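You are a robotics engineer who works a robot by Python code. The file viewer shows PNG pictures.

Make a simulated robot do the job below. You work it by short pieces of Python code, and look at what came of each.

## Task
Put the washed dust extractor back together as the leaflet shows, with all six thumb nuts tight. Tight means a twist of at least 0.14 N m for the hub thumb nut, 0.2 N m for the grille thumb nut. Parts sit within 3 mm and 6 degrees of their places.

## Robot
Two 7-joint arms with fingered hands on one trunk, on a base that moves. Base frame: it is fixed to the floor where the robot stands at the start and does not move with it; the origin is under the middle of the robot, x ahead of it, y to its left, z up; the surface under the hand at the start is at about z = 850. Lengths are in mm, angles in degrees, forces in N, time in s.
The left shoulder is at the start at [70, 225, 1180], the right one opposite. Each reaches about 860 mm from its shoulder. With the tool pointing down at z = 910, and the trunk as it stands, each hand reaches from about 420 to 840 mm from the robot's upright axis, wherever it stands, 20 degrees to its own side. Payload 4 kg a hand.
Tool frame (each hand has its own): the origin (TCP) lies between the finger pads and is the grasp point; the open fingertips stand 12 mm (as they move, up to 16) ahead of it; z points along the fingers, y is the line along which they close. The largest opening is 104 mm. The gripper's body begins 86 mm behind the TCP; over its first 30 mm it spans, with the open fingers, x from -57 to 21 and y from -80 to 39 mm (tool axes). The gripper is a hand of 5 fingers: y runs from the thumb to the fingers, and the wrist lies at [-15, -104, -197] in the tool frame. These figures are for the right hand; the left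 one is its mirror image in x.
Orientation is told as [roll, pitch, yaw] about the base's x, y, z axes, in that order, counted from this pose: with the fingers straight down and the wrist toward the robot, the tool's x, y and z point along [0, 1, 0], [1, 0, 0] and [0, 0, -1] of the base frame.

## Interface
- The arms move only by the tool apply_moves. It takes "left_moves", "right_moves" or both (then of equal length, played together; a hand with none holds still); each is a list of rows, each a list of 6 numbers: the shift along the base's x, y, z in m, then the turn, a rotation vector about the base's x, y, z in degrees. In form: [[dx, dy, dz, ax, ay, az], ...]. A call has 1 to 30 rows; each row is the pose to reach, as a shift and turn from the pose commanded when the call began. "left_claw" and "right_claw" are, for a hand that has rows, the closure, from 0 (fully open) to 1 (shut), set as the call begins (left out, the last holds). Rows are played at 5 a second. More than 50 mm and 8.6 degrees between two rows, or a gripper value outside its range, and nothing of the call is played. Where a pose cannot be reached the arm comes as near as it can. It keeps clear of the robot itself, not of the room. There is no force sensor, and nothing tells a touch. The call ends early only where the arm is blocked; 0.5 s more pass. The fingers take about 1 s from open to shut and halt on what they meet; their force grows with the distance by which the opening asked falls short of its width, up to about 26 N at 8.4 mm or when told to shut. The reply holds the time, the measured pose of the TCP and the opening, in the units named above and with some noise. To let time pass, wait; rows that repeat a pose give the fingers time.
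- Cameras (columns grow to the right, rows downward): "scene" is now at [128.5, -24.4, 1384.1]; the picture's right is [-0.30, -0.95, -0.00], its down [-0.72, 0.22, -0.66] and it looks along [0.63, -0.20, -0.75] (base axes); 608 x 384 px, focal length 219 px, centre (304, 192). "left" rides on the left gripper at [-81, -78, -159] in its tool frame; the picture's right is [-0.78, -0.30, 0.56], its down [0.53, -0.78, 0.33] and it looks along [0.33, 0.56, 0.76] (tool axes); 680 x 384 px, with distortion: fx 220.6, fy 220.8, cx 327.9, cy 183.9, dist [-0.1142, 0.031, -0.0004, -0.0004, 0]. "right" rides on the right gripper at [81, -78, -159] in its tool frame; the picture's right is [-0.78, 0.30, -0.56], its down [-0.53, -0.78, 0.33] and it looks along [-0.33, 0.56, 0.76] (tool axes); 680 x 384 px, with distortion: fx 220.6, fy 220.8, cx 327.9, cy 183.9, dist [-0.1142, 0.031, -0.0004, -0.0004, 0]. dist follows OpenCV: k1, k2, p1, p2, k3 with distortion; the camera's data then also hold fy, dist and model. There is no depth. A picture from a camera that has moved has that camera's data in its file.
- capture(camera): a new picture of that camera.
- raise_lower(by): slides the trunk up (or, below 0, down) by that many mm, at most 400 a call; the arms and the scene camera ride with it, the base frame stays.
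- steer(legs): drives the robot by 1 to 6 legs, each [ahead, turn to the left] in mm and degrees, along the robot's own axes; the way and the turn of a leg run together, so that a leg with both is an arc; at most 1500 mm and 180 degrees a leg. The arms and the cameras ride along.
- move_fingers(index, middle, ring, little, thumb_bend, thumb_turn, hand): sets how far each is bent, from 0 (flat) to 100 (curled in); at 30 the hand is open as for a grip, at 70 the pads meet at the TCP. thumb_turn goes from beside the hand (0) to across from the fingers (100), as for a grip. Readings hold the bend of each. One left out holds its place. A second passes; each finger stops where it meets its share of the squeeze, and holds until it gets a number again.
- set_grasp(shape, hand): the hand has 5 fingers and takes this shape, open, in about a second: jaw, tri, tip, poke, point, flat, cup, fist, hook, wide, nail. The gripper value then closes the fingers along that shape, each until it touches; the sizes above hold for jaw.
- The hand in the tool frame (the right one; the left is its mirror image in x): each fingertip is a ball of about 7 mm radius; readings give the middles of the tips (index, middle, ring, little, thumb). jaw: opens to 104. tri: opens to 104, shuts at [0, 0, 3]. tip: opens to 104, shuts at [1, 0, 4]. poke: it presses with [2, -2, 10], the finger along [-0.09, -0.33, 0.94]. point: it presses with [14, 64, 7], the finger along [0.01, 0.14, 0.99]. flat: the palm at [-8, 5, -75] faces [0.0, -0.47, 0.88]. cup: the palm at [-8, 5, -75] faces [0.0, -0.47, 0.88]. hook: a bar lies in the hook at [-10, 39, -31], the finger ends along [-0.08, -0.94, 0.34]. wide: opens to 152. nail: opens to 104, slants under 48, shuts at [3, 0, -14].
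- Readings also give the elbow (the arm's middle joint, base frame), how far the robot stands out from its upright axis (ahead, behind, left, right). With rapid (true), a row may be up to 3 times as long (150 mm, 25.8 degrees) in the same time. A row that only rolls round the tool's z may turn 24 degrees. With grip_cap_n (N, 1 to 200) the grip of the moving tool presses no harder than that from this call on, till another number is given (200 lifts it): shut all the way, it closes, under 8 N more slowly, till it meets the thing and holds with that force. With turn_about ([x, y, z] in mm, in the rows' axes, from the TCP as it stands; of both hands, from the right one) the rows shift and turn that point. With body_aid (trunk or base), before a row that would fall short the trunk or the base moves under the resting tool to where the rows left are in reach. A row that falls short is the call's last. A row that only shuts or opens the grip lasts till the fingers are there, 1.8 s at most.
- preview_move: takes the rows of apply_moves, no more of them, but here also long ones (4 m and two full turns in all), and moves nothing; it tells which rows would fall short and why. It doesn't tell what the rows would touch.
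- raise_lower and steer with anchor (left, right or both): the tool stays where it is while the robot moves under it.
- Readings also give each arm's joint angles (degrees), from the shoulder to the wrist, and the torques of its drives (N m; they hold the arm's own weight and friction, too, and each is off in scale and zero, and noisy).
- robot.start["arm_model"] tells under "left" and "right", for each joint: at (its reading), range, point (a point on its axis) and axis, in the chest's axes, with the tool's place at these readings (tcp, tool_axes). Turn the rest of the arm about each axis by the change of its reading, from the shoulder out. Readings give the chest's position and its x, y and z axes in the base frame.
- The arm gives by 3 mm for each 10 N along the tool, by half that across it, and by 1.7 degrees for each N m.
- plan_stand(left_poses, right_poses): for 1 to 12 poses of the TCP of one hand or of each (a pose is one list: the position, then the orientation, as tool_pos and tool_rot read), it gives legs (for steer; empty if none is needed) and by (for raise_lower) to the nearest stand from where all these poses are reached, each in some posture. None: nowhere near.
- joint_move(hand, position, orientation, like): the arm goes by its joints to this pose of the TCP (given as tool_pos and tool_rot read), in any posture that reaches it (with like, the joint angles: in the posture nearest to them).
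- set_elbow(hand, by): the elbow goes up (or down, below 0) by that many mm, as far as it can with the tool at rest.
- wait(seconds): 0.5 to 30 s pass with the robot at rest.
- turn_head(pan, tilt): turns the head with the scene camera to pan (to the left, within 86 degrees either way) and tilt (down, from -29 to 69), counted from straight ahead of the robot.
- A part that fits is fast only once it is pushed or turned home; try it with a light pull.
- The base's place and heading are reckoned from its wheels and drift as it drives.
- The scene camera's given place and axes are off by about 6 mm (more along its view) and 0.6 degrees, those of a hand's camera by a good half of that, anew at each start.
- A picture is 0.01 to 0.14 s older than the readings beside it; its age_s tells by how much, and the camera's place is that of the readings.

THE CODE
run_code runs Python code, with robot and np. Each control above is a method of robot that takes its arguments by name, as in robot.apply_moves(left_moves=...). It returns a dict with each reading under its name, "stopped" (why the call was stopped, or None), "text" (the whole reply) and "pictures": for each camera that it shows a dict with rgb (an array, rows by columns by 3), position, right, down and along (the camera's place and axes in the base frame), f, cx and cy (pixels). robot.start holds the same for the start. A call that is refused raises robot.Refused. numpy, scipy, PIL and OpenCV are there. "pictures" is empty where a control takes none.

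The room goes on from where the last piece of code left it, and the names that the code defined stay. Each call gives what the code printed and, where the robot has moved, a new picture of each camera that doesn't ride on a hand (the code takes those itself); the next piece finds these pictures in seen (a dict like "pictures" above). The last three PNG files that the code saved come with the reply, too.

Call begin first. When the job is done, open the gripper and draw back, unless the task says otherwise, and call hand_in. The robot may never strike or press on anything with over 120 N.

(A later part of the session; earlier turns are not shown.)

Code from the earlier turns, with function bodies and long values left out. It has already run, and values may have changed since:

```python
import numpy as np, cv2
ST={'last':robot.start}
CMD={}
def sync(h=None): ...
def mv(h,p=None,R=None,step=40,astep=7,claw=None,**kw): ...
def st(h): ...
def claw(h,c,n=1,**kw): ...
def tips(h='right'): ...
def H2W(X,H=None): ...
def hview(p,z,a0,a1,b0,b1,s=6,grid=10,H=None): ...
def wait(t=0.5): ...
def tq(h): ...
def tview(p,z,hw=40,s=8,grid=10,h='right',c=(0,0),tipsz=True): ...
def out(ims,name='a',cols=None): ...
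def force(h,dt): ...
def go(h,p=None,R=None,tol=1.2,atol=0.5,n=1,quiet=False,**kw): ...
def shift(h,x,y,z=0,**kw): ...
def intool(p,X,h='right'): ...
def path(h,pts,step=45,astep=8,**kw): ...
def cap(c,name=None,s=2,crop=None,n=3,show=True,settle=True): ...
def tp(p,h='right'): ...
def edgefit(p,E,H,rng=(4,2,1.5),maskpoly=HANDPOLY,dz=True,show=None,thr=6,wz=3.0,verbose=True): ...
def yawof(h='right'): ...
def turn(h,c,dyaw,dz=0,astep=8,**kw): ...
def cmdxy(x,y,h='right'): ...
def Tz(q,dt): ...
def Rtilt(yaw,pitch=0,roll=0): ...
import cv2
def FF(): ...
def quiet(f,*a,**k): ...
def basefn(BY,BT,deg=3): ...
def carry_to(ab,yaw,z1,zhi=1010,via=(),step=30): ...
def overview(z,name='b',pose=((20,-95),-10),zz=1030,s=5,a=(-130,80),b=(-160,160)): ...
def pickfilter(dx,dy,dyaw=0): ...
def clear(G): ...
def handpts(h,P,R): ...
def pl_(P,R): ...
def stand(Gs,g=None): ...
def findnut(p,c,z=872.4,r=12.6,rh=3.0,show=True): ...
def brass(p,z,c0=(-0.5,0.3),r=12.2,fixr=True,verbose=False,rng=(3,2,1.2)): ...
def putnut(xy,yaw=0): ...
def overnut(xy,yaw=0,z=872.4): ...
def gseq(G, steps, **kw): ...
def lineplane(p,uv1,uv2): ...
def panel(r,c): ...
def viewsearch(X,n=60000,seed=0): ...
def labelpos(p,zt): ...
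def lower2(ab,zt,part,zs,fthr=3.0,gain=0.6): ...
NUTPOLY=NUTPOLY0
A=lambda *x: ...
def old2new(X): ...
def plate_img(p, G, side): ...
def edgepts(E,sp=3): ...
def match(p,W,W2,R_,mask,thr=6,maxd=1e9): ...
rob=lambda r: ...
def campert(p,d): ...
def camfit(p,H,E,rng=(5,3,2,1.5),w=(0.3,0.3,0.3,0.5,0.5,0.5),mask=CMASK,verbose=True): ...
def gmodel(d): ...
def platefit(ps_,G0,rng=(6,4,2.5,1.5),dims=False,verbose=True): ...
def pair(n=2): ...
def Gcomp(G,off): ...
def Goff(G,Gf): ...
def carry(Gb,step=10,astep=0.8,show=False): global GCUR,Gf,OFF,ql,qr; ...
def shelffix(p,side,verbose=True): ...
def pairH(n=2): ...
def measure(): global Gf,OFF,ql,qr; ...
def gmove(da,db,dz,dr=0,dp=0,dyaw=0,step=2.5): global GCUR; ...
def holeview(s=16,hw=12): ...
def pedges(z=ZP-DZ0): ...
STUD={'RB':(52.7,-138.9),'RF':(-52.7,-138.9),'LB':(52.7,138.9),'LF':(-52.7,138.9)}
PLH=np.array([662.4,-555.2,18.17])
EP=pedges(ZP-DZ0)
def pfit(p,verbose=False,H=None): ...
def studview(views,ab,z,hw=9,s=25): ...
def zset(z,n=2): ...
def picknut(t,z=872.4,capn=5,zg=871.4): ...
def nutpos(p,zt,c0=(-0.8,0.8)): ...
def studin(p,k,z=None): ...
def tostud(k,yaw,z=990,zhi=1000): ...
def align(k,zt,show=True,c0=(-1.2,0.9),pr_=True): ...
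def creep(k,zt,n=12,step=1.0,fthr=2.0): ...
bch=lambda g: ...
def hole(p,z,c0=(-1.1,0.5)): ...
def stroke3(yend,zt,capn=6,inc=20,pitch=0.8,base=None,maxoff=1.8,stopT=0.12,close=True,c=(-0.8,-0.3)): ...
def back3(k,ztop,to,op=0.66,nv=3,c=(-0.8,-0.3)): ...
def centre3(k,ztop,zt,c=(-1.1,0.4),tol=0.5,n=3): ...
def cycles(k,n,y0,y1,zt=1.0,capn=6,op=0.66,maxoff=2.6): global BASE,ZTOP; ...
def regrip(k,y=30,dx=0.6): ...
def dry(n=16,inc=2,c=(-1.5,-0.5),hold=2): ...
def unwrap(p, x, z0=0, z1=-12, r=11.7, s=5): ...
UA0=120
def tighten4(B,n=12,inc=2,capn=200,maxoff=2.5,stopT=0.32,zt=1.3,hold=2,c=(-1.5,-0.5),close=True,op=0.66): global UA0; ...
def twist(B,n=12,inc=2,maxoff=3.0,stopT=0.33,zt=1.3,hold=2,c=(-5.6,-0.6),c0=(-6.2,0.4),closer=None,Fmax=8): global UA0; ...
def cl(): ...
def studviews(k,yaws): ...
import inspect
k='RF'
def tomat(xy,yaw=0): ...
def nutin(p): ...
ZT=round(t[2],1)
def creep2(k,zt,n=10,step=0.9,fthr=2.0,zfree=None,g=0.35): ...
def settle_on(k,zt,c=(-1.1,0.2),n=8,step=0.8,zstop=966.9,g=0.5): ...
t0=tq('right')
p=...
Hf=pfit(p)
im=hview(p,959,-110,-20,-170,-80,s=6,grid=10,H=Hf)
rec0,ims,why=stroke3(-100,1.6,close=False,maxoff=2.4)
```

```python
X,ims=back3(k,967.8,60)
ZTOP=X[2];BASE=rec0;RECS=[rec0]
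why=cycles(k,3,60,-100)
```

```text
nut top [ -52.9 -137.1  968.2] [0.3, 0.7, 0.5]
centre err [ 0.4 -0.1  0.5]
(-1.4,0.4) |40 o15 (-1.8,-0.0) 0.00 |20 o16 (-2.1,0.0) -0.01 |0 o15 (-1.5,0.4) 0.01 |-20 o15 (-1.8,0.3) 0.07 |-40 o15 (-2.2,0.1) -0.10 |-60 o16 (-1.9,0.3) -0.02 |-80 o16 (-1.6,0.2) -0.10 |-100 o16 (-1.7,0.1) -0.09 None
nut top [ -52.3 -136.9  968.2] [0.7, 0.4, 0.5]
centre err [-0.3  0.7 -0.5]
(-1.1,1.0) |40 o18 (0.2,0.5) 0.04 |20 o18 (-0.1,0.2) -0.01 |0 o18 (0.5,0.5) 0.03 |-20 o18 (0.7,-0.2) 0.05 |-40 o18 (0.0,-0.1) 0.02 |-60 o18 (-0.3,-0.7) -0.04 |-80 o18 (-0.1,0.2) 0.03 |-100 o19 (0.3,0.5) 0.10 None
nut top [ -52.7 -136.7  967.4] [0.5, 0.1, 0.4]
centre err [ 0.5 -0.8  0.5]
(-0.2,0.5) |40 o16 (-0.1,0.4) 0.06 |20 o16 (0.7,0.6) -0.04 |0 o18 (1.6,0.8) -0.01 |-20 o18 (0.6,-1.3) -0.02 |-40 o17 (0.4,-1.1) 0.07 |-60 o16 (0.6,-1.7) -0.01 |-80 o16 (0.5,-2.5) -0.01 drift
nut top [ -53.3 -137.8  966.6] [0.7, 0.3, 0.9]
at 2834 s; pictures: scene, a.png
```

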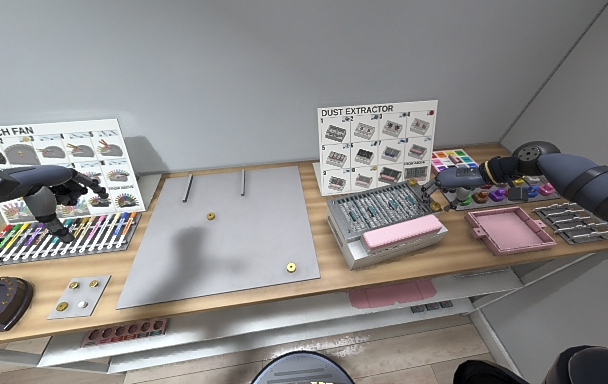

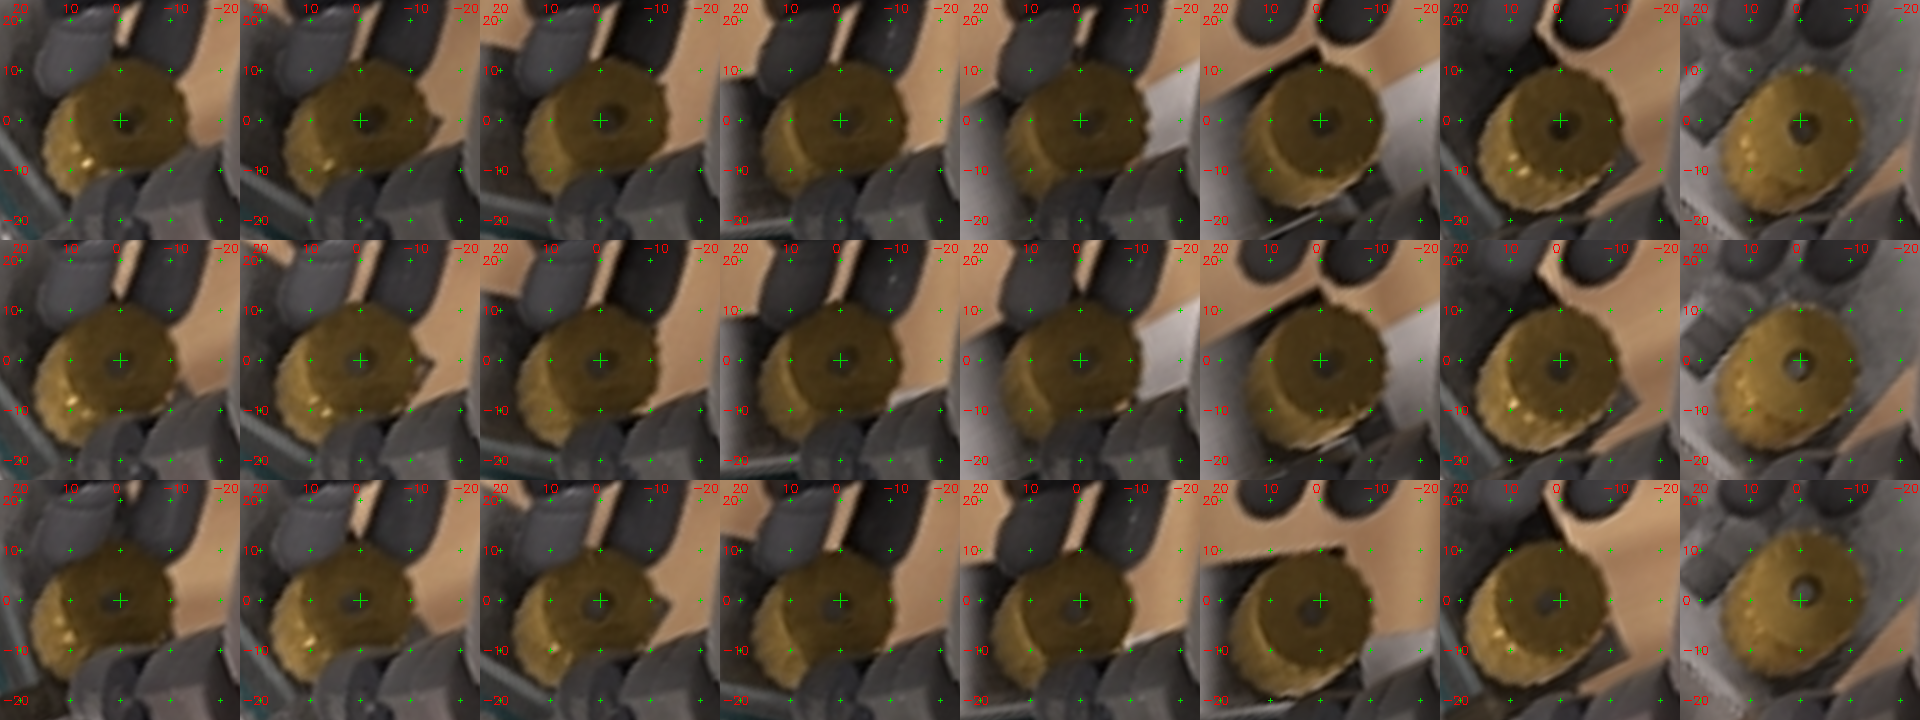

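```python
STUD['RF']=(-52.7,-137.1);ZTOP=966.9
sync('right');mv('right',None,Rtilt(60),quiet=True)
def pre(k,y=30,c=(-1.1,0.3),zt=1.2):
    C=cmdxy(-0.8,-0.3)
    if abs(y+8-yawof())>0.1: turn('right',C,y+8-yawof())
    turn('right',C,-4);centre3(k,ZTOP,zt,c=c,tol=0.6,n=3);C=cmdxy(-0.8,-0.3);turn('right',C,-2);turn('right',C,-2)
    p=cap('right');print('start',np.round(intool(p,hole(p,ZTOP)),1),np.round(studin(p,k,ZTOP),1))
def dry2(n=20,inc=2,c=(-1.1,0.0),hold=2):
    C=cmdxy(*c);D=[]
    for i in range(n+1):
        if i: turn('right',C,-inc,0)
        ts=[tq('right')]
        for _ in range(hold-1): quiet(wait,0.5);ts.append(tq('right'))
        D.append(dict(y=yawof(),t=np.mean(ts,0),ts=ts,q=np.array(ST['last']['right_joint angles'])))
    return D
DR=[]
for j in range(2):
    pre(k);DR.append(dry2())
np.set_printoptions(linewidth=200,suppress=True)
for a,b in zip(*DR): print(round(a['y']),np.round(a['q']),np.round(a['t'],2),np.round(b['t']-a['t'],2))
print('noise',np.round(np.std([d['ts'][0]-d['ts'][1] for D in DR for d in D],0)/1.41,3))
```

```text
centre err [11.8  3.6  0.4]
start [-0.5  0.2  1.4] [-79.2 -16.1   1.4]
centre err [-42.3 -11.9   0.3]
start [-1.1  0.5  0.3] [42.8  9.9  0.4]
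30 [ 60.  86. -72. 104.  92. -42. -11.] [ 8.6  6.6  8.2  0.4  0.1  0.7 -0.1] [ 0.3  1.7  0.1 -0.1  0.1 -0.1  0. ]
28 [ 60.  86. -72. 104.  90. -42.  -7.] [ 8.1  7.2  8.1  0.6  0.1  0.8 -0. ] [ 0.9  0.6  0.2 -0.1  0.1 -0.1  0. ]
26 [ 60.  87. -72. 105.  87. -42.  -4.] [ 8.   7.2  8.2  0.5  0.   0.8 -0. ] [ 0.3  1.3  0.1 -0.2  0.1 -0.   0. ]
24 [ 60.  87. -72. 106.  85. -42.   0.] [ 8.2  7.1  8.1  0.5 -0.   0.8 -0. ] [ 0.5  0.8  0.1 -0.1  0.1 -0.   0. ]
22 [ 60.  87. -72. 107.  82. -42.   4.] [ 8.1  7.2  8.1  0.6 -0.1  0.7 -0. ] [ 0.3  1.5  0.1 -0.3  0.1  0.   0. ]
20 [ 60.  87. -72. 107.  80. -42.   8.] [ 8.1  7.1  8.2  0.5 -0.1  0.7 -0. ] [ 0.2  1.5  0.  -0.   0.1  0.1  0. ]
18 [ 60.  87. -72. 108.  77. -42.  12.] [ 8.1  6.2  8.1  0.6 -0.1  0.7 -0. ] [ 0.7  2.3  0.2 -0.2  0.1  0.  -0. ]
16 [ 60.  87. -72. 109.  75. -43.  16.] [ 8.7  7.1  8.2  0.5 -0.1  0.7 -0. ] [-0.5  1.5  0.1 -0.1  0.1  0.1 -0. ]
14 [ 59.  87. -72. 109.  72. -44.  20.] [ 8.1  6.3  8.1  0.6 -0.2  0.7 -0. ] [ 0.3  1.6  0.1 -0.3  0.1  0.  -0. ]
12 [ 59.  87. -72. 110.  70. -44.  24.] [ 8.   6.5  8.   0.6 -0.2  0.7 -0. ] [ 0.2  2.1  0.3 -0.2  0.1  0.  -0. ]
10 [ 59.  87. -72. 111.  68. -45.  27.] [ 8.   7.   8.   0.5 -0.3  0.7 -0. ] [ 0.2  1.2  0.2 -0.1  0.1  0.   0. ]
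8 [ 59.  87. -72. 112.  65. -46.  31.] [ 8.   6.7  8.   0.5 -0.2  0.6 -0.1] [ 0.7  1.2  0.3 -0.3  0.1  0.1  0. ]
6 [ 59.  87. -72. 112.  63. -47.  34.] [ 8.1  6.4  8.1  0.6 -0.3  0.6 -0. ] [ 0.1  2.1  0.1 -0.3  0.2  0.1 -0. ]
4 [ 59.  86. -71. 113.  61. -48.  38.] [ 8.6  6.4  8.1  0.4 -0.3  0.5 -0.1] [-0.5  1.4  0.1  0.   0.   0.1  0. ]
2 [ 59.  86. -71. 113.  59. -49.  41.] [ 8.   6.5  8.   0.7 -0.4  0.5 -0. ] [ 0.1  1.3  0.3 -0.6  0.2  0.1 -0. ]
0 [ 59.  86. -71. 114.  58. -50.  44.] [ 8.1  6.3  8.   0.7 -0.4  0.5 -0.1] [ 0.   1.4  0.2 -0.2  0.1  0.1  0. ]
-2 [ 59.  86. -71. 114.  56. -51.  47.] [ 8.1  6.5  8.   0.7 -0.4  0.5 -0. ] [ 0.1  1.2  0.1 -0.1  0.1  0.1  0. ]
-4 [ 59.  85. -71. 114.  55. -52.  50.] [ 8.1  6.4  8.   0.6 -0.5  0.5 -0.1] [ 0.   1.3  0.3 -0.2  0.1  0.1 -0. ]
-6 [ 59.  85. -71. 115.  53. -54.  52.] [ 8.2  6.3  8.   0.7 -0.5  0.5 -0.1] [ 0.4  1.3  0.2 -0.3  0.2  0.  -0. ]
-8 [ 58.  85. -71. 115.  52. -56.  55.] [ 8.2  6.4  8.   0.8 -0.5  0.4 -0.1] [ 0.   1.4  0.2 -0.2  0.1  0.1  0. ]
-10 [ 58.  84. -70. 115.  51. -57.  58.] [ 8.3  6.3  7.9  0.8 -0.6  0.4 -0.1] [-0.1  2.1  0.2 -0.3  0.1  0.1  0. ]
noise [0.2 0.2 0.1 0.2 0.  0.  0. ]
at 2894 s; pictures: scene
```

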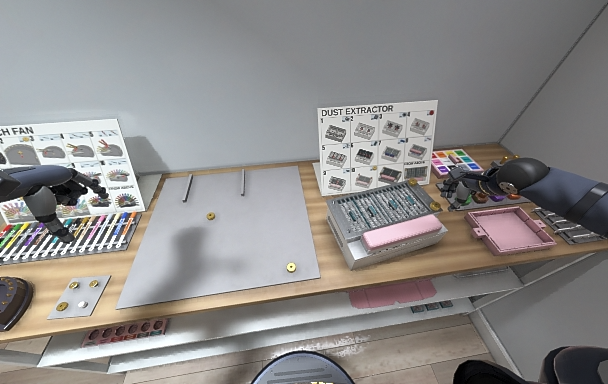

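```python
st('right');tips()
p=cap('right');ps=cap('scene')
out([p['rgb']],'a');out([cv2.resize(ps['rgb'][160:290,310:500],None,fx=5,fy=5,interpolation=cv2.INTER_CUBIC)],'b')
print(H2W((*STUD[k],0),PLH))
```

```text
right t 2894.0 pos [ 668.5 -742.7  967. ] rot [ -0.2   0.  -10. ] err [-1.9  0.6 -0.2] aerr [-0.2  0.  -0. ] open 33.8 q [ 54.  86. -66. 109.  56. -52.  49.]
tri open 33.8 bend [56.0, 56.0, 95.0, 97.0, 57.0, 100.0] tips [[8.6, 24.7, 4.3], [-8.6, 24.8, 4.8], [-25.1, -7.4, -55.1], [-36.5, -8.6, -61.8], [-0.2, -26.0, 3.3]]
[ 655.1 -701.9    0. ]
at 2895 s; pictures: scene, a.png, b.png
```

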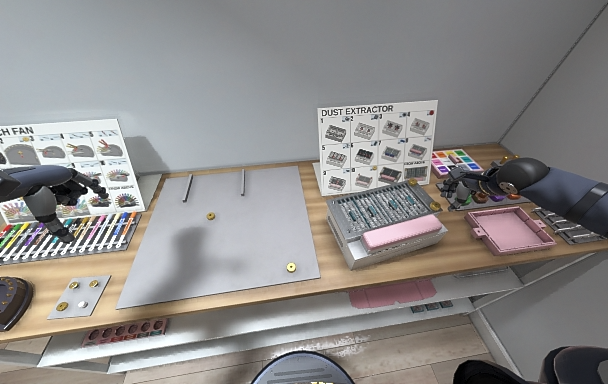

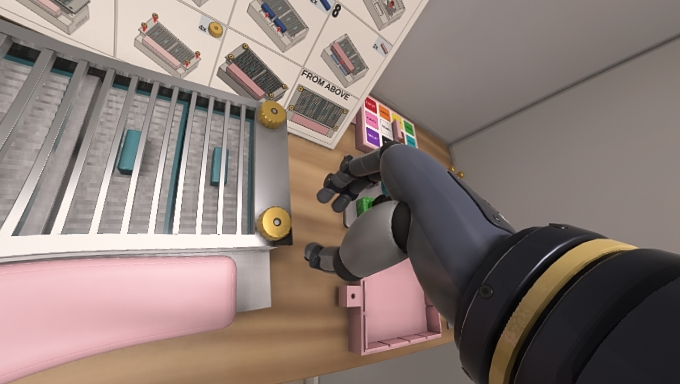

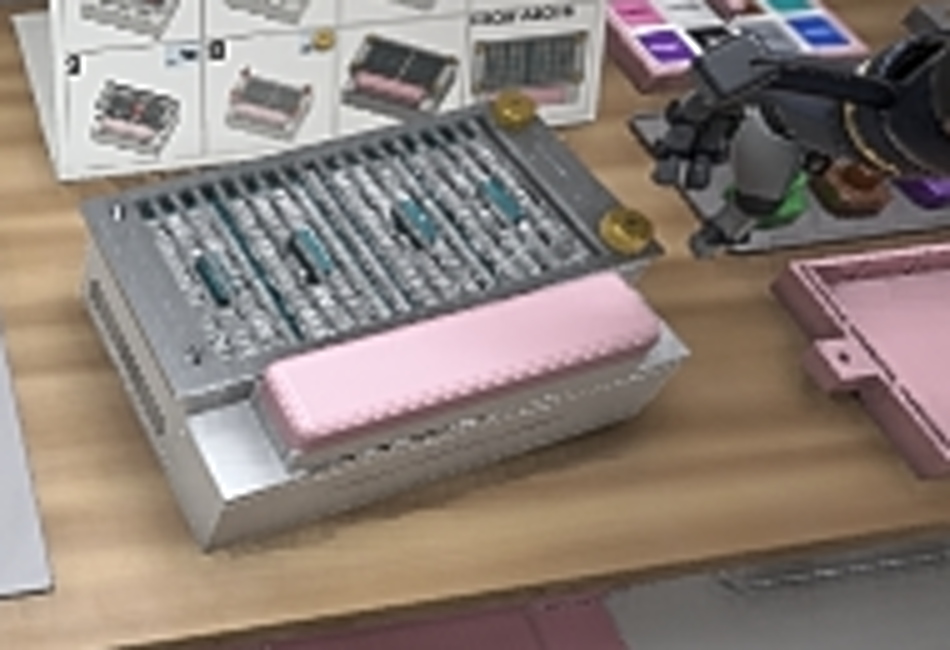

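```python
print(np.round(np.array(EP),1).reshape(-1,6))
Hf=edgefit(p,EP,PLH,rng=(4,2,1.5),maskpoly=NUTPOLY,verbose=True,wz=6.0,show='a')
out([hview(p,961,-140,80,-170,0,s=4,grid=10,H=PLH)],'b')
```

```text
[[  68.9 -156.2  951.3   68.9  156.2  951.3]
 [ -68.9 -156.2  951.3   68.9 -156.2  951.3]
 [ -68.9  156.2  951.3   68.9  156.2  951.3]
 [ -68.9  156.2  951.3  -68.9  122.   951.3]
 [ -68.9 -156.2  951.3  -68.9 -122.   951.3]
 [ -60.   124.   951.3   60.   124.   951.3]
 [ -60.  -124.   951.3   60.  -124.   951.3]]
fit [663.12, -554.48, 18.06, 1.44] n 143 inl 124 med 0.13
at 2895 s; pictures: a.png, b.png
```

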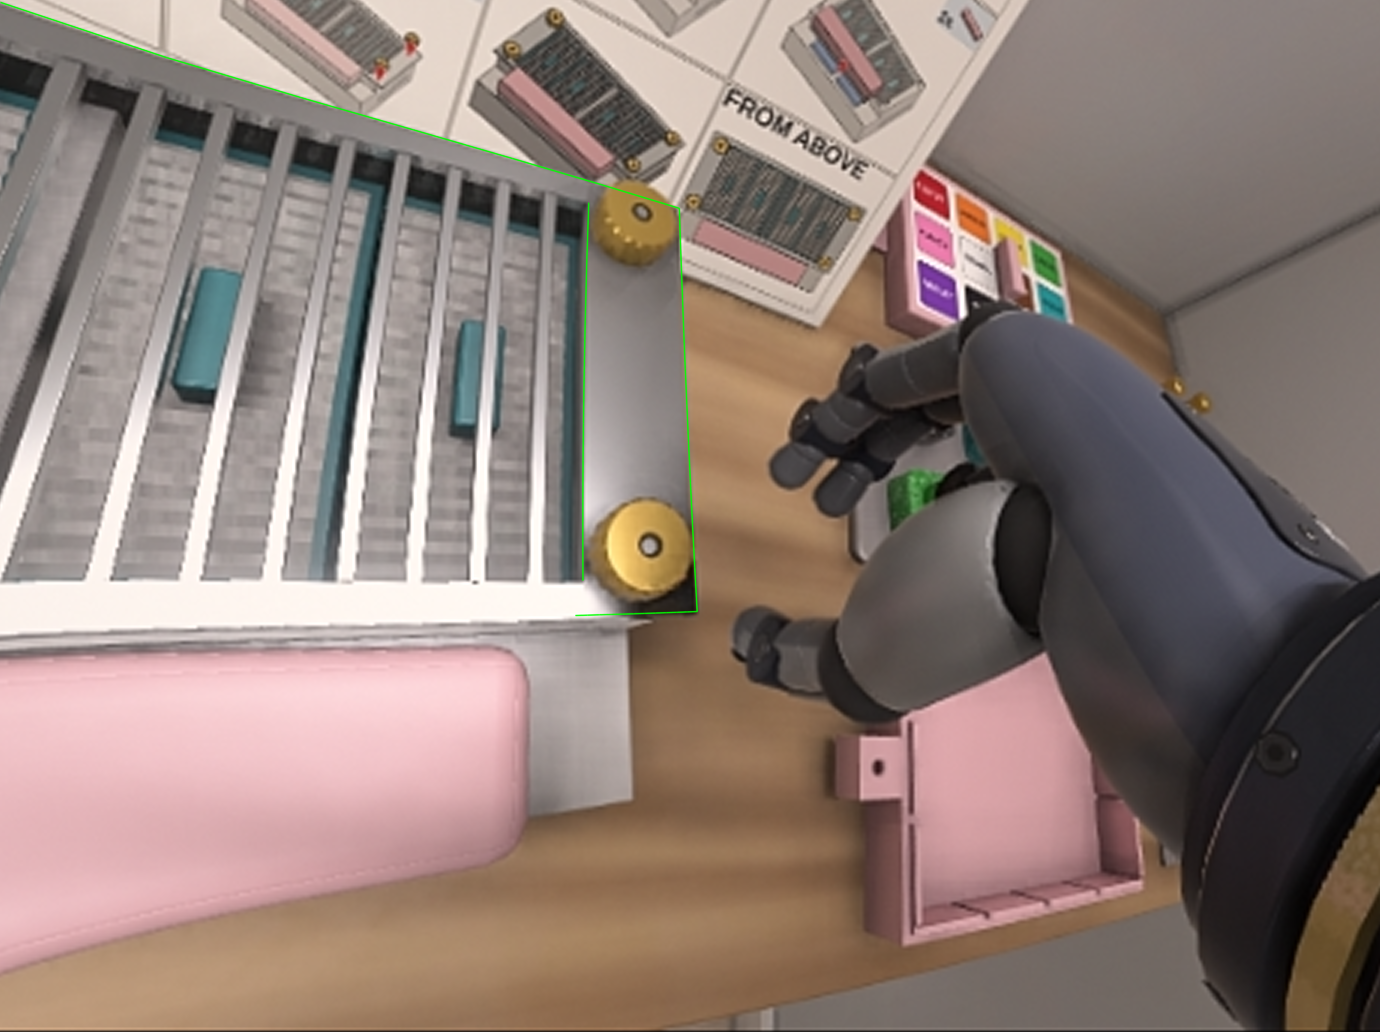

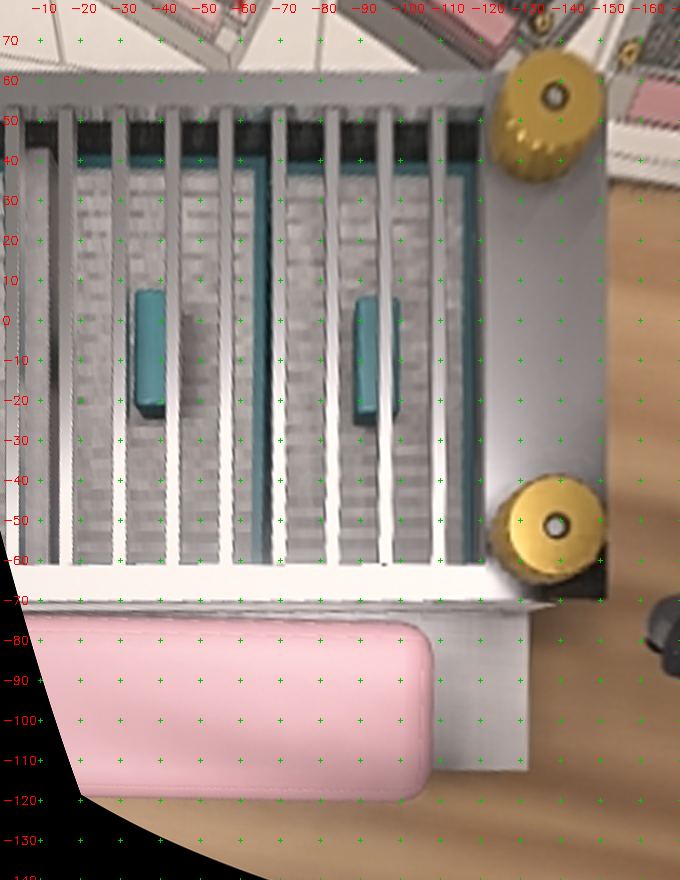

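```python
src=inspect.getsource(edgefit).replace("(x[3]-DZ0)*wz]","(x[3]-DZ0)*wz,(x[:3]-H0)*[0.12,0.12,0.6]]").replace("    P=[];Tn=[]","    H0=H[:3].copy();P=[];Tn=[]")
exec(src,globals())
def nutw(p,k,ztop):
    X=H2W((*STUD[k],ztop),PLH);c0=intool(p,X)[:2];x=hole(p,ztop,c0)
    if np.hypot(*(x-X)[:2])>4: print('hole far from prediction',np.round(x-X,1));return X
    return x
def centre3(k,ztop,zt,c=(-1.1,0.4),tol=0.5,n=3):
    for i in range(n):
        p=cap('right');e=intool(p,nutw(p,k,ztop))-[c[0],c[1],zt]
        assert np.linalg.norm(e)<7,('centre too far',e)
        if np.hypot(*e[:2])<tol and abs(e[2])<0.7: break
        shift('right',*np.clip(e*[0.6,0.6,0.8],-2.5,2.5),quiet=True,step=10)
    print('centre err',np.round(e,1));return p
def over(k,yaw,z=972):
    P=CMD['right'][0];W=H2W((*STUD[k],0),PLH)
    path('right',[([P[0],P[1],990],[0,0,yawof()]),([W[0],W[1],990],[0,0,yaw])],step=15,astep=6,quiet=True)
    go('right',[W[0],W[1],984],Rtilt(yaw),quiet=True,step=6)
    p=cap('right');e=intool(p,nutw(p,k,ZTOP))-[-1.1,0.3,0];print(np.round(e,1))
    assert np.hypot(*e[:2])<5
    shift('right',*(0.7*e[:2]),ZTOP+3-tp(p)[2],step=6,quiet=True)
    return centre3(k,ZTOP,1.2)
p=over(k,38);pfit(p,True);out([tview(p,ZTOP,30,8)],'a')
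```

```text
[  1.6   0.6 -17.1]
centre err [0.2 0.  0.3]
fit [662.38, -555.21, 17.78, 1.4] n 70 inl 64 med 0.1
at 2903 s; pictures: scene, a.png
```

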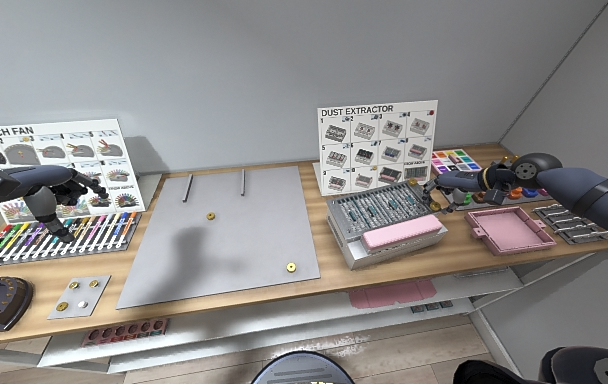

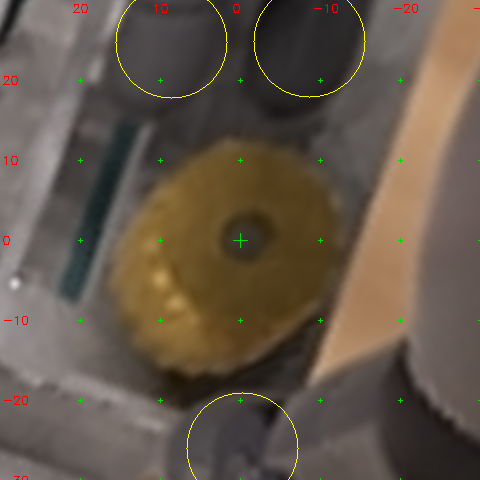

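```python
np.set_printoptions(precision=3,linewidth=200,suppress=True)
def pre(k,y=0,c=(-1.1,0.3),zt=1.2):
    C=cmdxy(-0.8,-0.3)
    if abs(y+10-yawof())>0.1: turn('right',C,y+10-yawof())
    turn('right',C,-6);centre3(k,ZTOP,zt,c=c,tol=0.6,n=3);C=cmdxy(-0.8,-0.3);turn('right',C,-2);turn('right',C,-2)
    p=cap('right');print('start',np.round(intool(p,nutw(p,k,ZTOP)),1))
DR=[]
for j in range(3):
    pre(k);DR.append(dry2())
for a,b,c_ in zip(*DR): print(round(a['y']),np.round(b['q']),np.round(b['t'],2),np.round(b['t']-a['t'],2),np.round(c_['t']-b['t'],2))
print('noise',np.round(np.std([d['ts'][0]-d['ts'][1] for D in DR for d in D],0)/1.41,3))
```

```text
centre err [-0.3  0.2  0. ]
start [-1.   2.4  1. ]
centre err [-0.9 -1.1  0.3]
start [-0.9  2.1  2.1]
centre err [-0.3  0.7  0.9]
start [ 0.2 -0.5  0.9]
0 [ 52.  86. -64. 114.  57. -50.  44.] [ 8.41  7.9   7.89  0.64 -0.37  0.56 -0.06] [ 0.29 -0.33 -0.06  0.03  0.01  0.01 -0.02] [-0.11  0.06  0.04  0.05  0.02  0.01  0.  ]
-2 [ 52.  86. -64. 114.  56. -52.  47.] [ 8.09  7.73  8.02  0.7  -0.42  0.5  -0.07] [ 0.06 -0.21  0.07  0.04  0.01  0.02 -0.05] [ 0.03 -0.08  0.04  0.    0.   -0.01  0.02]
-4 [ 52.  85. -64. 114.  55. -53.  49.] [ 8.31  7.59  7.94  0.72 -0.48  0.45 -0.03] [ 0.27 -0.47 -0.11 -0.05 -0.03 -0.03  0.02] [-0.09 -0.16  0.06  0.02  0.    0.   -0.02]
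-6 [ 52.  85. -64. 115.  53. -54.  52.] [ 8.75  7.54  8.04  0.6  -0.44  0.45 -0.08] [ 0.18 -0.34  0.08 -0.23  0.06  0.01 -0.05] [-0.39 -0.09 -0.04  0.14 -0.06 -0.01  0.06]
-8 [ 52.  84. -64. 116.  51. -56.  55.] [ 8.06  7.68  8.01  0.86 -0.52  0.42 -0.06] [-0.09 -0.14  0.05  0.09 -0.01  0.01 -0.02] [ 0.19 -0.2   0.01 -0.01  0.02  0.02 -0.01]
-10 [ 52.  84. -64. 116.  50. -58.  58.] [ 8.26  7.82  7.9   0.91 -0.56  0.36 -0.05] [ 0.19  0.03 -0.05  0.04 -0.02 -0.04  0.02] [ 0.62 -0.31  0.11 -0.09  0.08  0.02 -0.03]
-12 [ 52.  84. -64. 116.  49. -60.  60.] [ 8.3   7.56  7.88  0.88 -0.57  0.36 -0.04] [ 0.19 -0.88  0.08  0.16  0.01 -0.02  0.  ] [-0.02  0.1  -0.01 -0.02 -0.01 -0.01 -0.  ]
-14 [ 52.  83. -64. 116.  48. -61.  62.] [ 8.8   7.53  7.92  0.68 -0.6   0.32 -0.03] [ 0.27 -0.3   0.06 -0.19  0.    0.   -0.01] [-0.36 -0.16 -0.03  0.19  0.03  0.02 -0.02]
-16 [ 52.  83. -63. 116.  47. -63.  65.] [ 8.86  7.51  7.88  0.85 -0.62  0.31 -0.06] [ 0.16 -0.77  0.06 -0.04 -0.07  0.    0.02] [ 0.05 -0.2  -0.04 -0.15  0.07 -0.02 -0.  ]
-18 [ 52.  82. -63. 117.  46. -64.  67.] [ 8.64  7.82  7.76  0.97 -0.64  0.27 -0.04] [-0.26  0.28 -0.08  0.02 -0.01  0.01  0.  ] [ 0.2  -0.31  0.09 -0.04  0.01 -0.01 -0.  ]
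-20 [ 52.  82. -63. 117.  46. -66.  69.] [ 8.49  8.1   7.64  0.76 -0.66  0.29 -0.06] [-0.26  0.37 -0.13 -0.22  0.    0.04 -0.03] [ 0.56 -0.8   0.15  0.18 -0.01 -0.06  0.02]
-22 [ 52.  81. -63. 117.  45. -68.  71.] [ 9.2   7.17  7.84  1.01 -0.68  0.2  -0.03] [ 0.1  -0.27  0.03 -0.01 -0.01 -0.01 -0.  ] [ 0.03 -0.11 -0.02 -0.02  0.    0.01  0.  ]
-24 [ 52.  80. -63. 117.  44. -70.  73.] [ 9.32  7.38  7.82  1.   -0.71  0.18 -0.03] [ 0.16  0.02  0.08  0.08 -0.14 -0.05  0.04] [ 0.   -0.08 -0.03  0.01  0.02  0.02 -0.  ]
-26 [ 52.  80. -63. 117.  44. -71.  75.] [ 9.36  7.32  7.7   1.08 -0.73  0.16 -0.03] [ 0.71  0.3  -0.12  0.23 -0.05  0.02 -0.01] [ 0.06 -0.14  0.08 -0.04  0.02 -0.    0.  ]
-28 [ 52.  79. -63. 117.  43. -73.  77.] [ 9.46  7.04  7.74  1.02 -0.72  0.13 -0.02] [ 0.35  0.56  0.04  0.09 -0.03 -0.03  0.04] [ 0.03 -0.16 -0.04 -0.05 -0.01  0.01 -0.01]
-30 [ 52.  79. -62. 117.  43. -75.  79.] [ 9.48  7.22  7.75  0.96 -0.74  0.11 -0.02] [-0.04  0.81  0.07  0.02 -0.07 -0.01  0.01] [-0.   -0.16 -0.02  0.08  0.01  0.01 -0.01]
-32 [ 52.  78. -62. 117.  42. -77.  80.] [ 9.62  7.09  7.64  0.94 -0.76  0.09 -0.02] [ 0.04  0.44 -0.07  0.01 -0.02  0.01 -0.  ] [ 0.03  0.07  0.05 -0.01  0.01  0.    0.  ]
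-34 [ 56.  78. -66. 117.  42. -78.  83.] [ 9.09  7.28  7.77  0.92 -0.68  0.14 -0.06] [-0.63  0.9   0.13 -0.01  0.07  0.07 -0.04] [ 0.65 -0.5  -0.13 -0.03 -0.08 -0.07  0.04]
-36 [ 56.  77. -66. 117.  42. -80.  84.] [ 9.85  6.3   7.57  0.97 -0.74  0.03 -0.03] [-0.03  0.07  0.04 -0.06 -0.06 -0.03  0.01] [-0.64  0.29  0.14 -0.03 -0.02  0.01  0.  ]
-38 [ 56.  76. -66. 117.  42. -82.  86.] [10.07  6.41  7.61  0.99 -0.71  0.06 -0.06] [ 0.79 -0.75  0.18 -0.16 -0.01 -0.05 -0.03] [-0.43  0.47 -0.05  0.09 -0.06 -0.02  0.02]
-40 [ 56.  76. -66. 116.  42. -83.  88.] [ 9.96  6.12  7.52  0.98 -0.74 -0.01 -0.03] [-0.14 -0.11  0.04 -0.04  0.   -0.02 -0.01] [ 0.16  0.04  0.1  -0.04  0.02  0.02 -0.  ]
noise [0.242 0.165 0.084 0.156 0.039 0.036 0.021]
at 2983 s; pictures: scene
```

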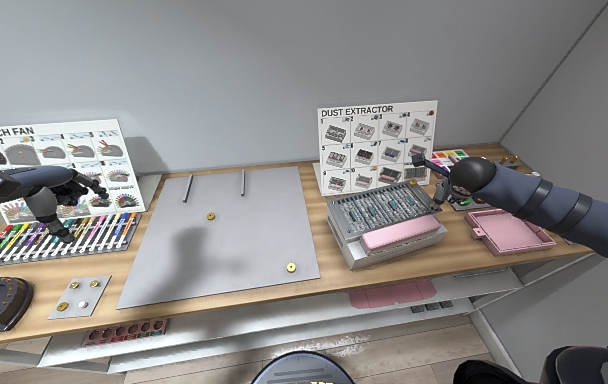

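```python
def mkbase(DR,deg=2):
    Y=np.array([d['y'] for D in DR for d in D[1:]]);T=np.array([d['t'] for D in DR for d in D[1:]]);return basefn(Y,T,deg)
BF=mkbase(DR)
def gpass(B,n=20,inc=2,capn=200,off=(0,0,0),c=(-1.1,0.0),hold=2,maxoff=4,Fmax=9,stopT=0.36,close=True,zt=None,show=True,every=1):
    global UA0
    if close: claw('right',1.0,8,grip_cap_n=capn)
    if np.any(off): shift('right',*off,quiet=True)
    C=cmdxy(c[0]-off[0],c[1]-off[1]);D=[];ims=[];un=[];UA0=yawof()+135-60-10;xl=(-1.1,0.3);why=None
    for i in range(n+1):
        if i: rr=turn('right',C,-inc,0)
        ts=[tq('right')]
        for _ in range(hold-1): quiet(wait,0.5);ts.append(tq('right'))
        y=yawof();dt=np.mean(ts,0)-B(y);q=np.array(ST['last']['right_joint angles']);W=Tz(q,dt)
        p=cap('right',settle=False,n=3);xh=hole(p,ZTOP,xl);xl=intool(p,xh)[:2];tp_=ST['last']['right_fingertips']
        R=CMD['right'][1];Ft=(R.T@W[:3])*[1,1,-1]
        D.append(dict(y=y,dt=dt,q=q,W=W,Ft=Ft,xl=xl,tips=np.array(tp_)[[0,1,4]],op=ST['last']['right_opening'],p=p,xh=xh))
        if i%every==0: print('%5.1f op%.1f (%4.1f,%4.1f) T %5.2f'%(y,D[-1]['op'],xl[0],xl[1],W[-1]),'w',np.round(dt[4:],2),'Ft',np.round(Ft,1),'tips',[tp_[k][:2] for k in (0,1,4)],'z',round(tp(p)[2],1))
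        ims.append(tview(p,ZTOP,hw=24,s=5,tipsz=False));un.append(unwrap(p,xh))
        if np.hypot(*(xl-D[0]['xl']))>maxoff: why='drift';break
        if np.hypot(*W[:2])>Fmax: why='side';break
        if len(D)>2 and np.mean([d['W'][-1] for d in D[-3:]])>stopT: why='torque';break
    print(why,'meanT %.3f sd %.3f'%(np.mean([d['W'][-1] for d in D[1:]] or [0]),np.std([d['W'][-1] for d in D[1:]] or [0])))
    if show:
        out(ims[::max(1,len(ims)//8)][:16],'w',cols=8)
        U=np.vstack(un).astype(float);U=np.clip(U*255/np.percentile(U,99.5),0,255).astype(np.uint8);out(cv2.resize(U,None,fx=3,fy=1.5),'u')
    return D
CAL=[]
pre(k);CAL.append(gpass(BF));claw('right',0.66,3)
```

```text
centre err [ 0.1 -0.4  0.6]
start [-1.6 -0.7  1.7]
  0.0 op13.7 (-0.8, 0.8) T  0.02 w [0.08 0.03 0.02] Ft [-0.4  0.9 -1.1] tips [[9.4, 9.9], [-7.9, 16.8], [0.4, -17.3]] z 965.8
 -2.0 op13.6 (-0.9, 1.0) T -0.02 w [ 0.13 -0.08 -0.02] Ft [-0.1  1.7 -1.6] tips [[9.4, 9.9], [-7.9, 16.8], [0.4, -17.3]] z 966.3
 -4.0 op13.8 (-1.6,-0.1) T  0.02 w [-0.38 -0.05 -0.01] Ft [ 1.7 -0.1 -2.2] tips [[9.4, 9.9], [-7.9, 16.8], [0.4, -17.3]] z 965.0
 -6.0 op13.3 (-2.3, 1.4) T  0.05 w [-0.61 -0.68 -0.1 ] Ft [ 4.2  1.2 -2.6] tips [[7.3, 9.3], [-10.3, 14.9], [5.8, -13.7]] z 965.6
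 -8.0 op10.4 (-5.4, 1.7) T  0.04 w [-1.06 -0.95 -0.17] Ft [ 6.8 -0.3 -2.5] tips [[8.1, 5.6], [-3.0, 16.5], [-0.2, -13.3]] z 965.5
drift meanT 0.025 sd 0.027
at 3000 s; pictures: scene, w.png, u.png
```

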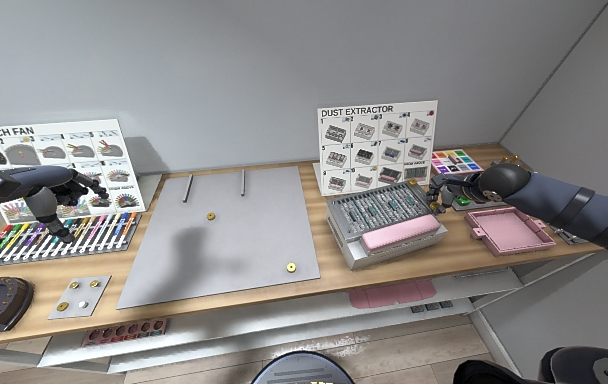

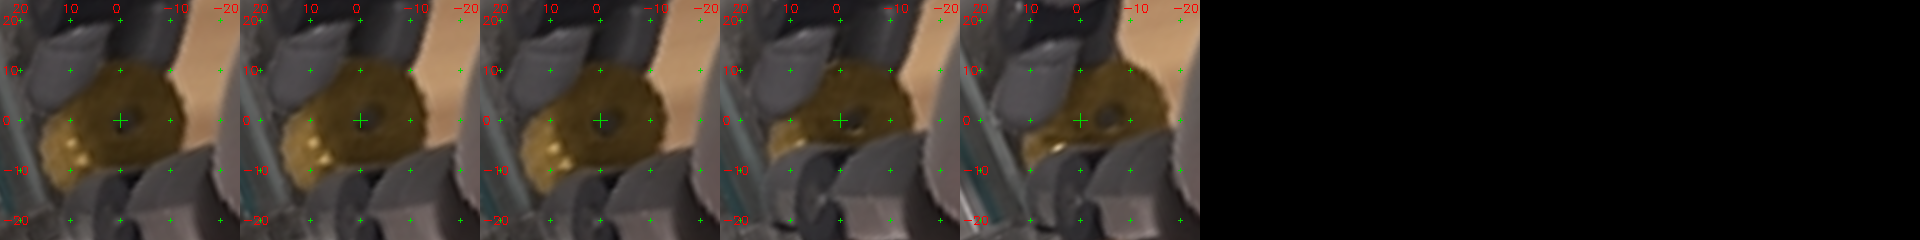

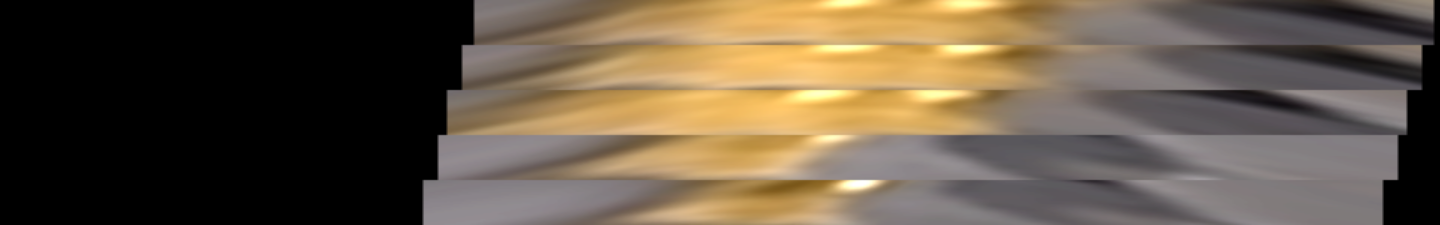

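```python
def rd(B,n=2,zt=None,tag=''):
    ts=[]
    for _ in range(n): quiet(wait,0.5);ts.append(tq('right'))
    y=yawof();dt=np.mean(ts,0)-B(y);q=np.array(ST['last']['right_joint angles']);W=Tz(q,dt)
    p=cap('right',settle=False,n=3);xl=intool(p,hole(p,ZTOP,(-1.1,0.3)));tp_=ST['last']['right_fingertips'];Ft=(CMD['right'][1].T@W[:3])*[1,1,-1]
    print(tag,'op%.1f'%ST['last']['right_opening'],np.round(xl,1),'T %5.2f'%W[-1],'Ft',np.round(Ft,1),[tp_[k] for k in (0,1,4)],'cmdz %.1f'%CMD['right'][0][2])
    return p,Ft,W,xl
ZTOP=966.8
pre(k,zt=2.2);ims=[]
for c_ in [5,8,11,14,17,20,23]:
    claw('right',1.0,6,grip_cap_n=c_);p,Ft,W,xl=rd(BF,tag='cap %2d'%c_);ims.append(tview(p,ZTOP,24,5,tipsz=False))
    if np.hypot(*Ft[:2])>6: break
claw('right',0.66,3);out(ims,'w',cols=8)
```

```text
centre err [-0.3 -1.  -0.4]
start [-0.8  0.7  3. ]
cap  5 op18.5 [-0.8 -0.   3.2] T  0.03 Ft [ 0.6  0.7 -0.8] [[8.3, 15.0, 4.2], [-7.7, 18.5, 4.5], [-0.1, -17.0, 3.1]] cmdz 964.8
cap  8 op17.0 [-0.3 -0.4  3.2] T  0.03 Ft [ 0.3  0.5 -0.8] [[8.4, 13.9, 4.4], [-9.0, 17.7, 4.0], [-0.1, -17.0, 3.1]] cmdz 964.8
cap 11 op17.7 [-1.3 -0.3  3. ] T  0.02 Ft [ 0.9  0.2 -1.3] [[8.4, 13.9, 4.4], [-9.0, 17.7, 4.0], [-0.1, -17.0, 3.1]] cmdz 964.8
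cap 14 op17.8 [-0.5  1.6  3.1] T  0.01 Ft [ 0.8  0.5 -1.5] [[8.7, 13.6, 3.5], [-9.0, 17.7, 4.0], [0.3, -15.2, 3.0]] cmdz 964.8
cap 17 op17.7 [-0.9 -0.3  3.1] T  0.03 Ft [ 1.2  0.3 -1.5] [[7.9, 12.8, 4.0], [-9.0, 17.7, 4.0], [0.3, -15.2, 3.0]] cmdz 964.8
cap 20 op17.4 [-0.4 -0.5  3.1] T  0.02 Ft [ 0.6  0.1 -1.6] [[8.6, 13.3, 2.6], [-9.0, 17.7, 4.0], [0.3, -15.2, 3.0]] cmdz 964.8
cap 23 op16.8 [-1.3  0.   3.2] T  0.00 Ft [-0.1 -0.  -1.4] [[8.6, 13.3, 2.6], [-7.6, 16.0, 4.0], [0.3, -15.2, 3.0]] cmdz 964.8
at 3025 s; pictures: scene, w.png
```

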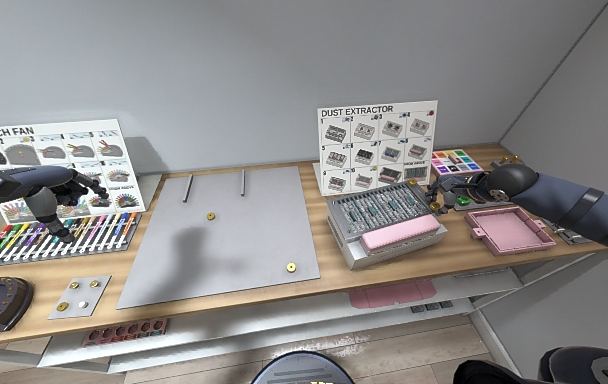

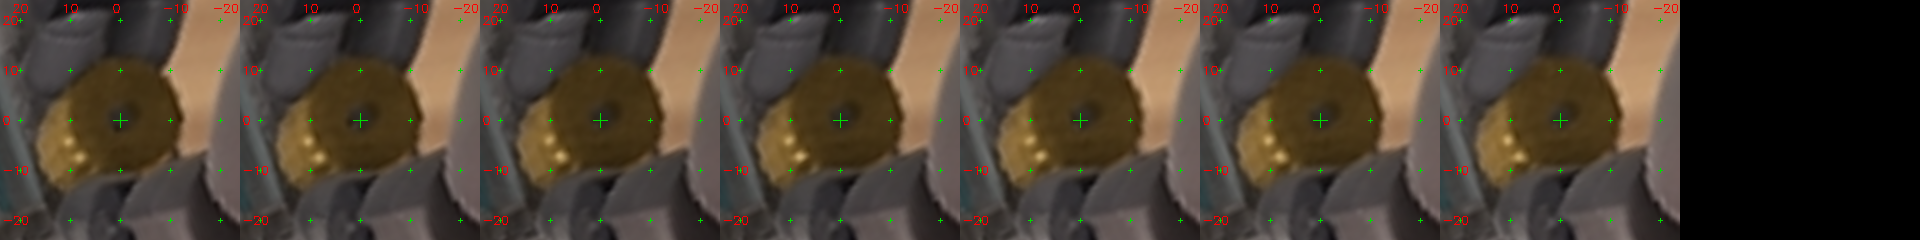

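```python
def pre(k,y=0,c=(-1.1,0.3),zt=1.2,zabs=None):
    C=cmdxy(-0.8,-0.3)
    if zabs is not None: zt=ZTOP-zabs
    if abs(y+10-yawof())>0.1: turn('right',C,y+10-yawof(),dz=0.0)
    turn('right',C,-6);centre3(k,ZTOP,zt-0.5,c=c,tol=0.6,n=3);C=cmdxy(-0.8,-0.3);turn('right',C,-2);turn('right',C,-2)
    for i in range(3):
        p=cap('right');e=intool(p,nutw(p,k,ZTOP))-[c[0],c[1],zt]
        if np.hypot(*e[:2])<0.9 and abs(e[2])<0.4: break
        shift('right',*np.clip(e*[0.45,0.45,0.8],-1.5,1.5),quiet=True)
    print('start',np.round(intool(p,nutw(p,k,ZTOP)),1),'z',round(tp(p)[2],1))
pre(k,zabs=963.7);claw('right',1.0,6,grip_cap_n=8);CAL.append(gpass(BF,capn=23,every=2));claw('right',0.66,3)
```

```text
centre err [ 0.1 -0.   0.1]
start [-1.1  1.   2.8] z 964.0
 -0.0 op14.8 (-2.3, 1.8) T -0.01 w [-0.69 -0.33 -0.11] Ft [ 4.  -0.1 -2.1] tips [[8.1, 10.2], [-8.2, 16.5], [2.0, -15.1]] z 963.6
 -4.0 op14.8 (-2.9, 2.0) T  0.03 w [-1.08 -0.73 -0.16] Ft [ 5.9  0.  -3. ] tips [[8.1, 10.2], [-8.2, 16.5], [0.1, -13.5]] z 963.7
 -8.0 op14.7 (-4.1, 2.2) T  0.04 w [-1.24 -1.16 -0.21] Ft [ 7.9  0.2 -3.3] tips [[8.1, 10.2], [-10.2, 17.6], [-1.0, -14.6]] z 964.0
-12.0 op14.6 (-3.6, 1.7) T  0.03 w [-1.01 -0.95 -0.15] Ft [ 6.4 -0.1 -3.2] tips [[8.1, 8.9], [-10.2, 17.6], [-1.0, -14.6]] z 962.9
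-16.0 op14.2 (-3.2, 0.7) T  0.00 w [-0.74 -1.01 -0.18] Ft [ 5.9  0.6 -2.7] tips [[8.9, 8.6], [-8.3, 16.9], [-0.1, -13.6]] z 963.6
-20.0 op14.3 (-3.5, 1.1) T  0.04 w [-0.63 -1.33 -0.18] Ft [ 6.7  2.2 -3.4] tips [[8.9, 8.6], [-8.3, 16.9], [1.0, -13.5]] z 964.3
-24.0 op14.1 (-2.7, 0.5) T  0.02 w [-0.58 -0.9  -0.13] Ft [ 4.6  0.6 -3.1] tips [[8.7, 10.0], [-8.3, 16.9], [1.9, -13.4]] z 963.7
-28.0 op14.7 (-3.8, 1.3) T  0.03 w [-0.44 -1.24 -0.17] Ft [ 6.   1.5 -3.2] tips [[8.7, 10.0], [-13.5, 15.0], [2.5, -12.9]] z 964.0
-32.0 op14.8 (-1.5, 2.3) T  0.04 w [-0.28 -1.1  -0.14] Ft [ 5.1  1.3 -2.4] tips [[9.4, 10.3], [-11.0, 15.6], [5.7, -12.1]] z 964.3
-36.0 op14.4 (-4.2, 1.7) T -0.01 w [-0.53 -1.46 -0.23] Ft [ 7.   0.3 -2.6] tips [[9.4, 6.7], [-13.7, 15.5], [-0.3, -12.2]] z 964.0
-40.0 op14.4 (-7.5, 1.6) T -0.04 w [-0.56 -1.38 -0.22] Ft [ 7.  -0.1 -3.6] tips [[7.3, 6.5], [-16.4, 15.0], [-2.8, -13.2]] z 964.6
drift meanT 0.017 sd 0.023
at 3056 s; pictures: scene, w.png, u.png
```

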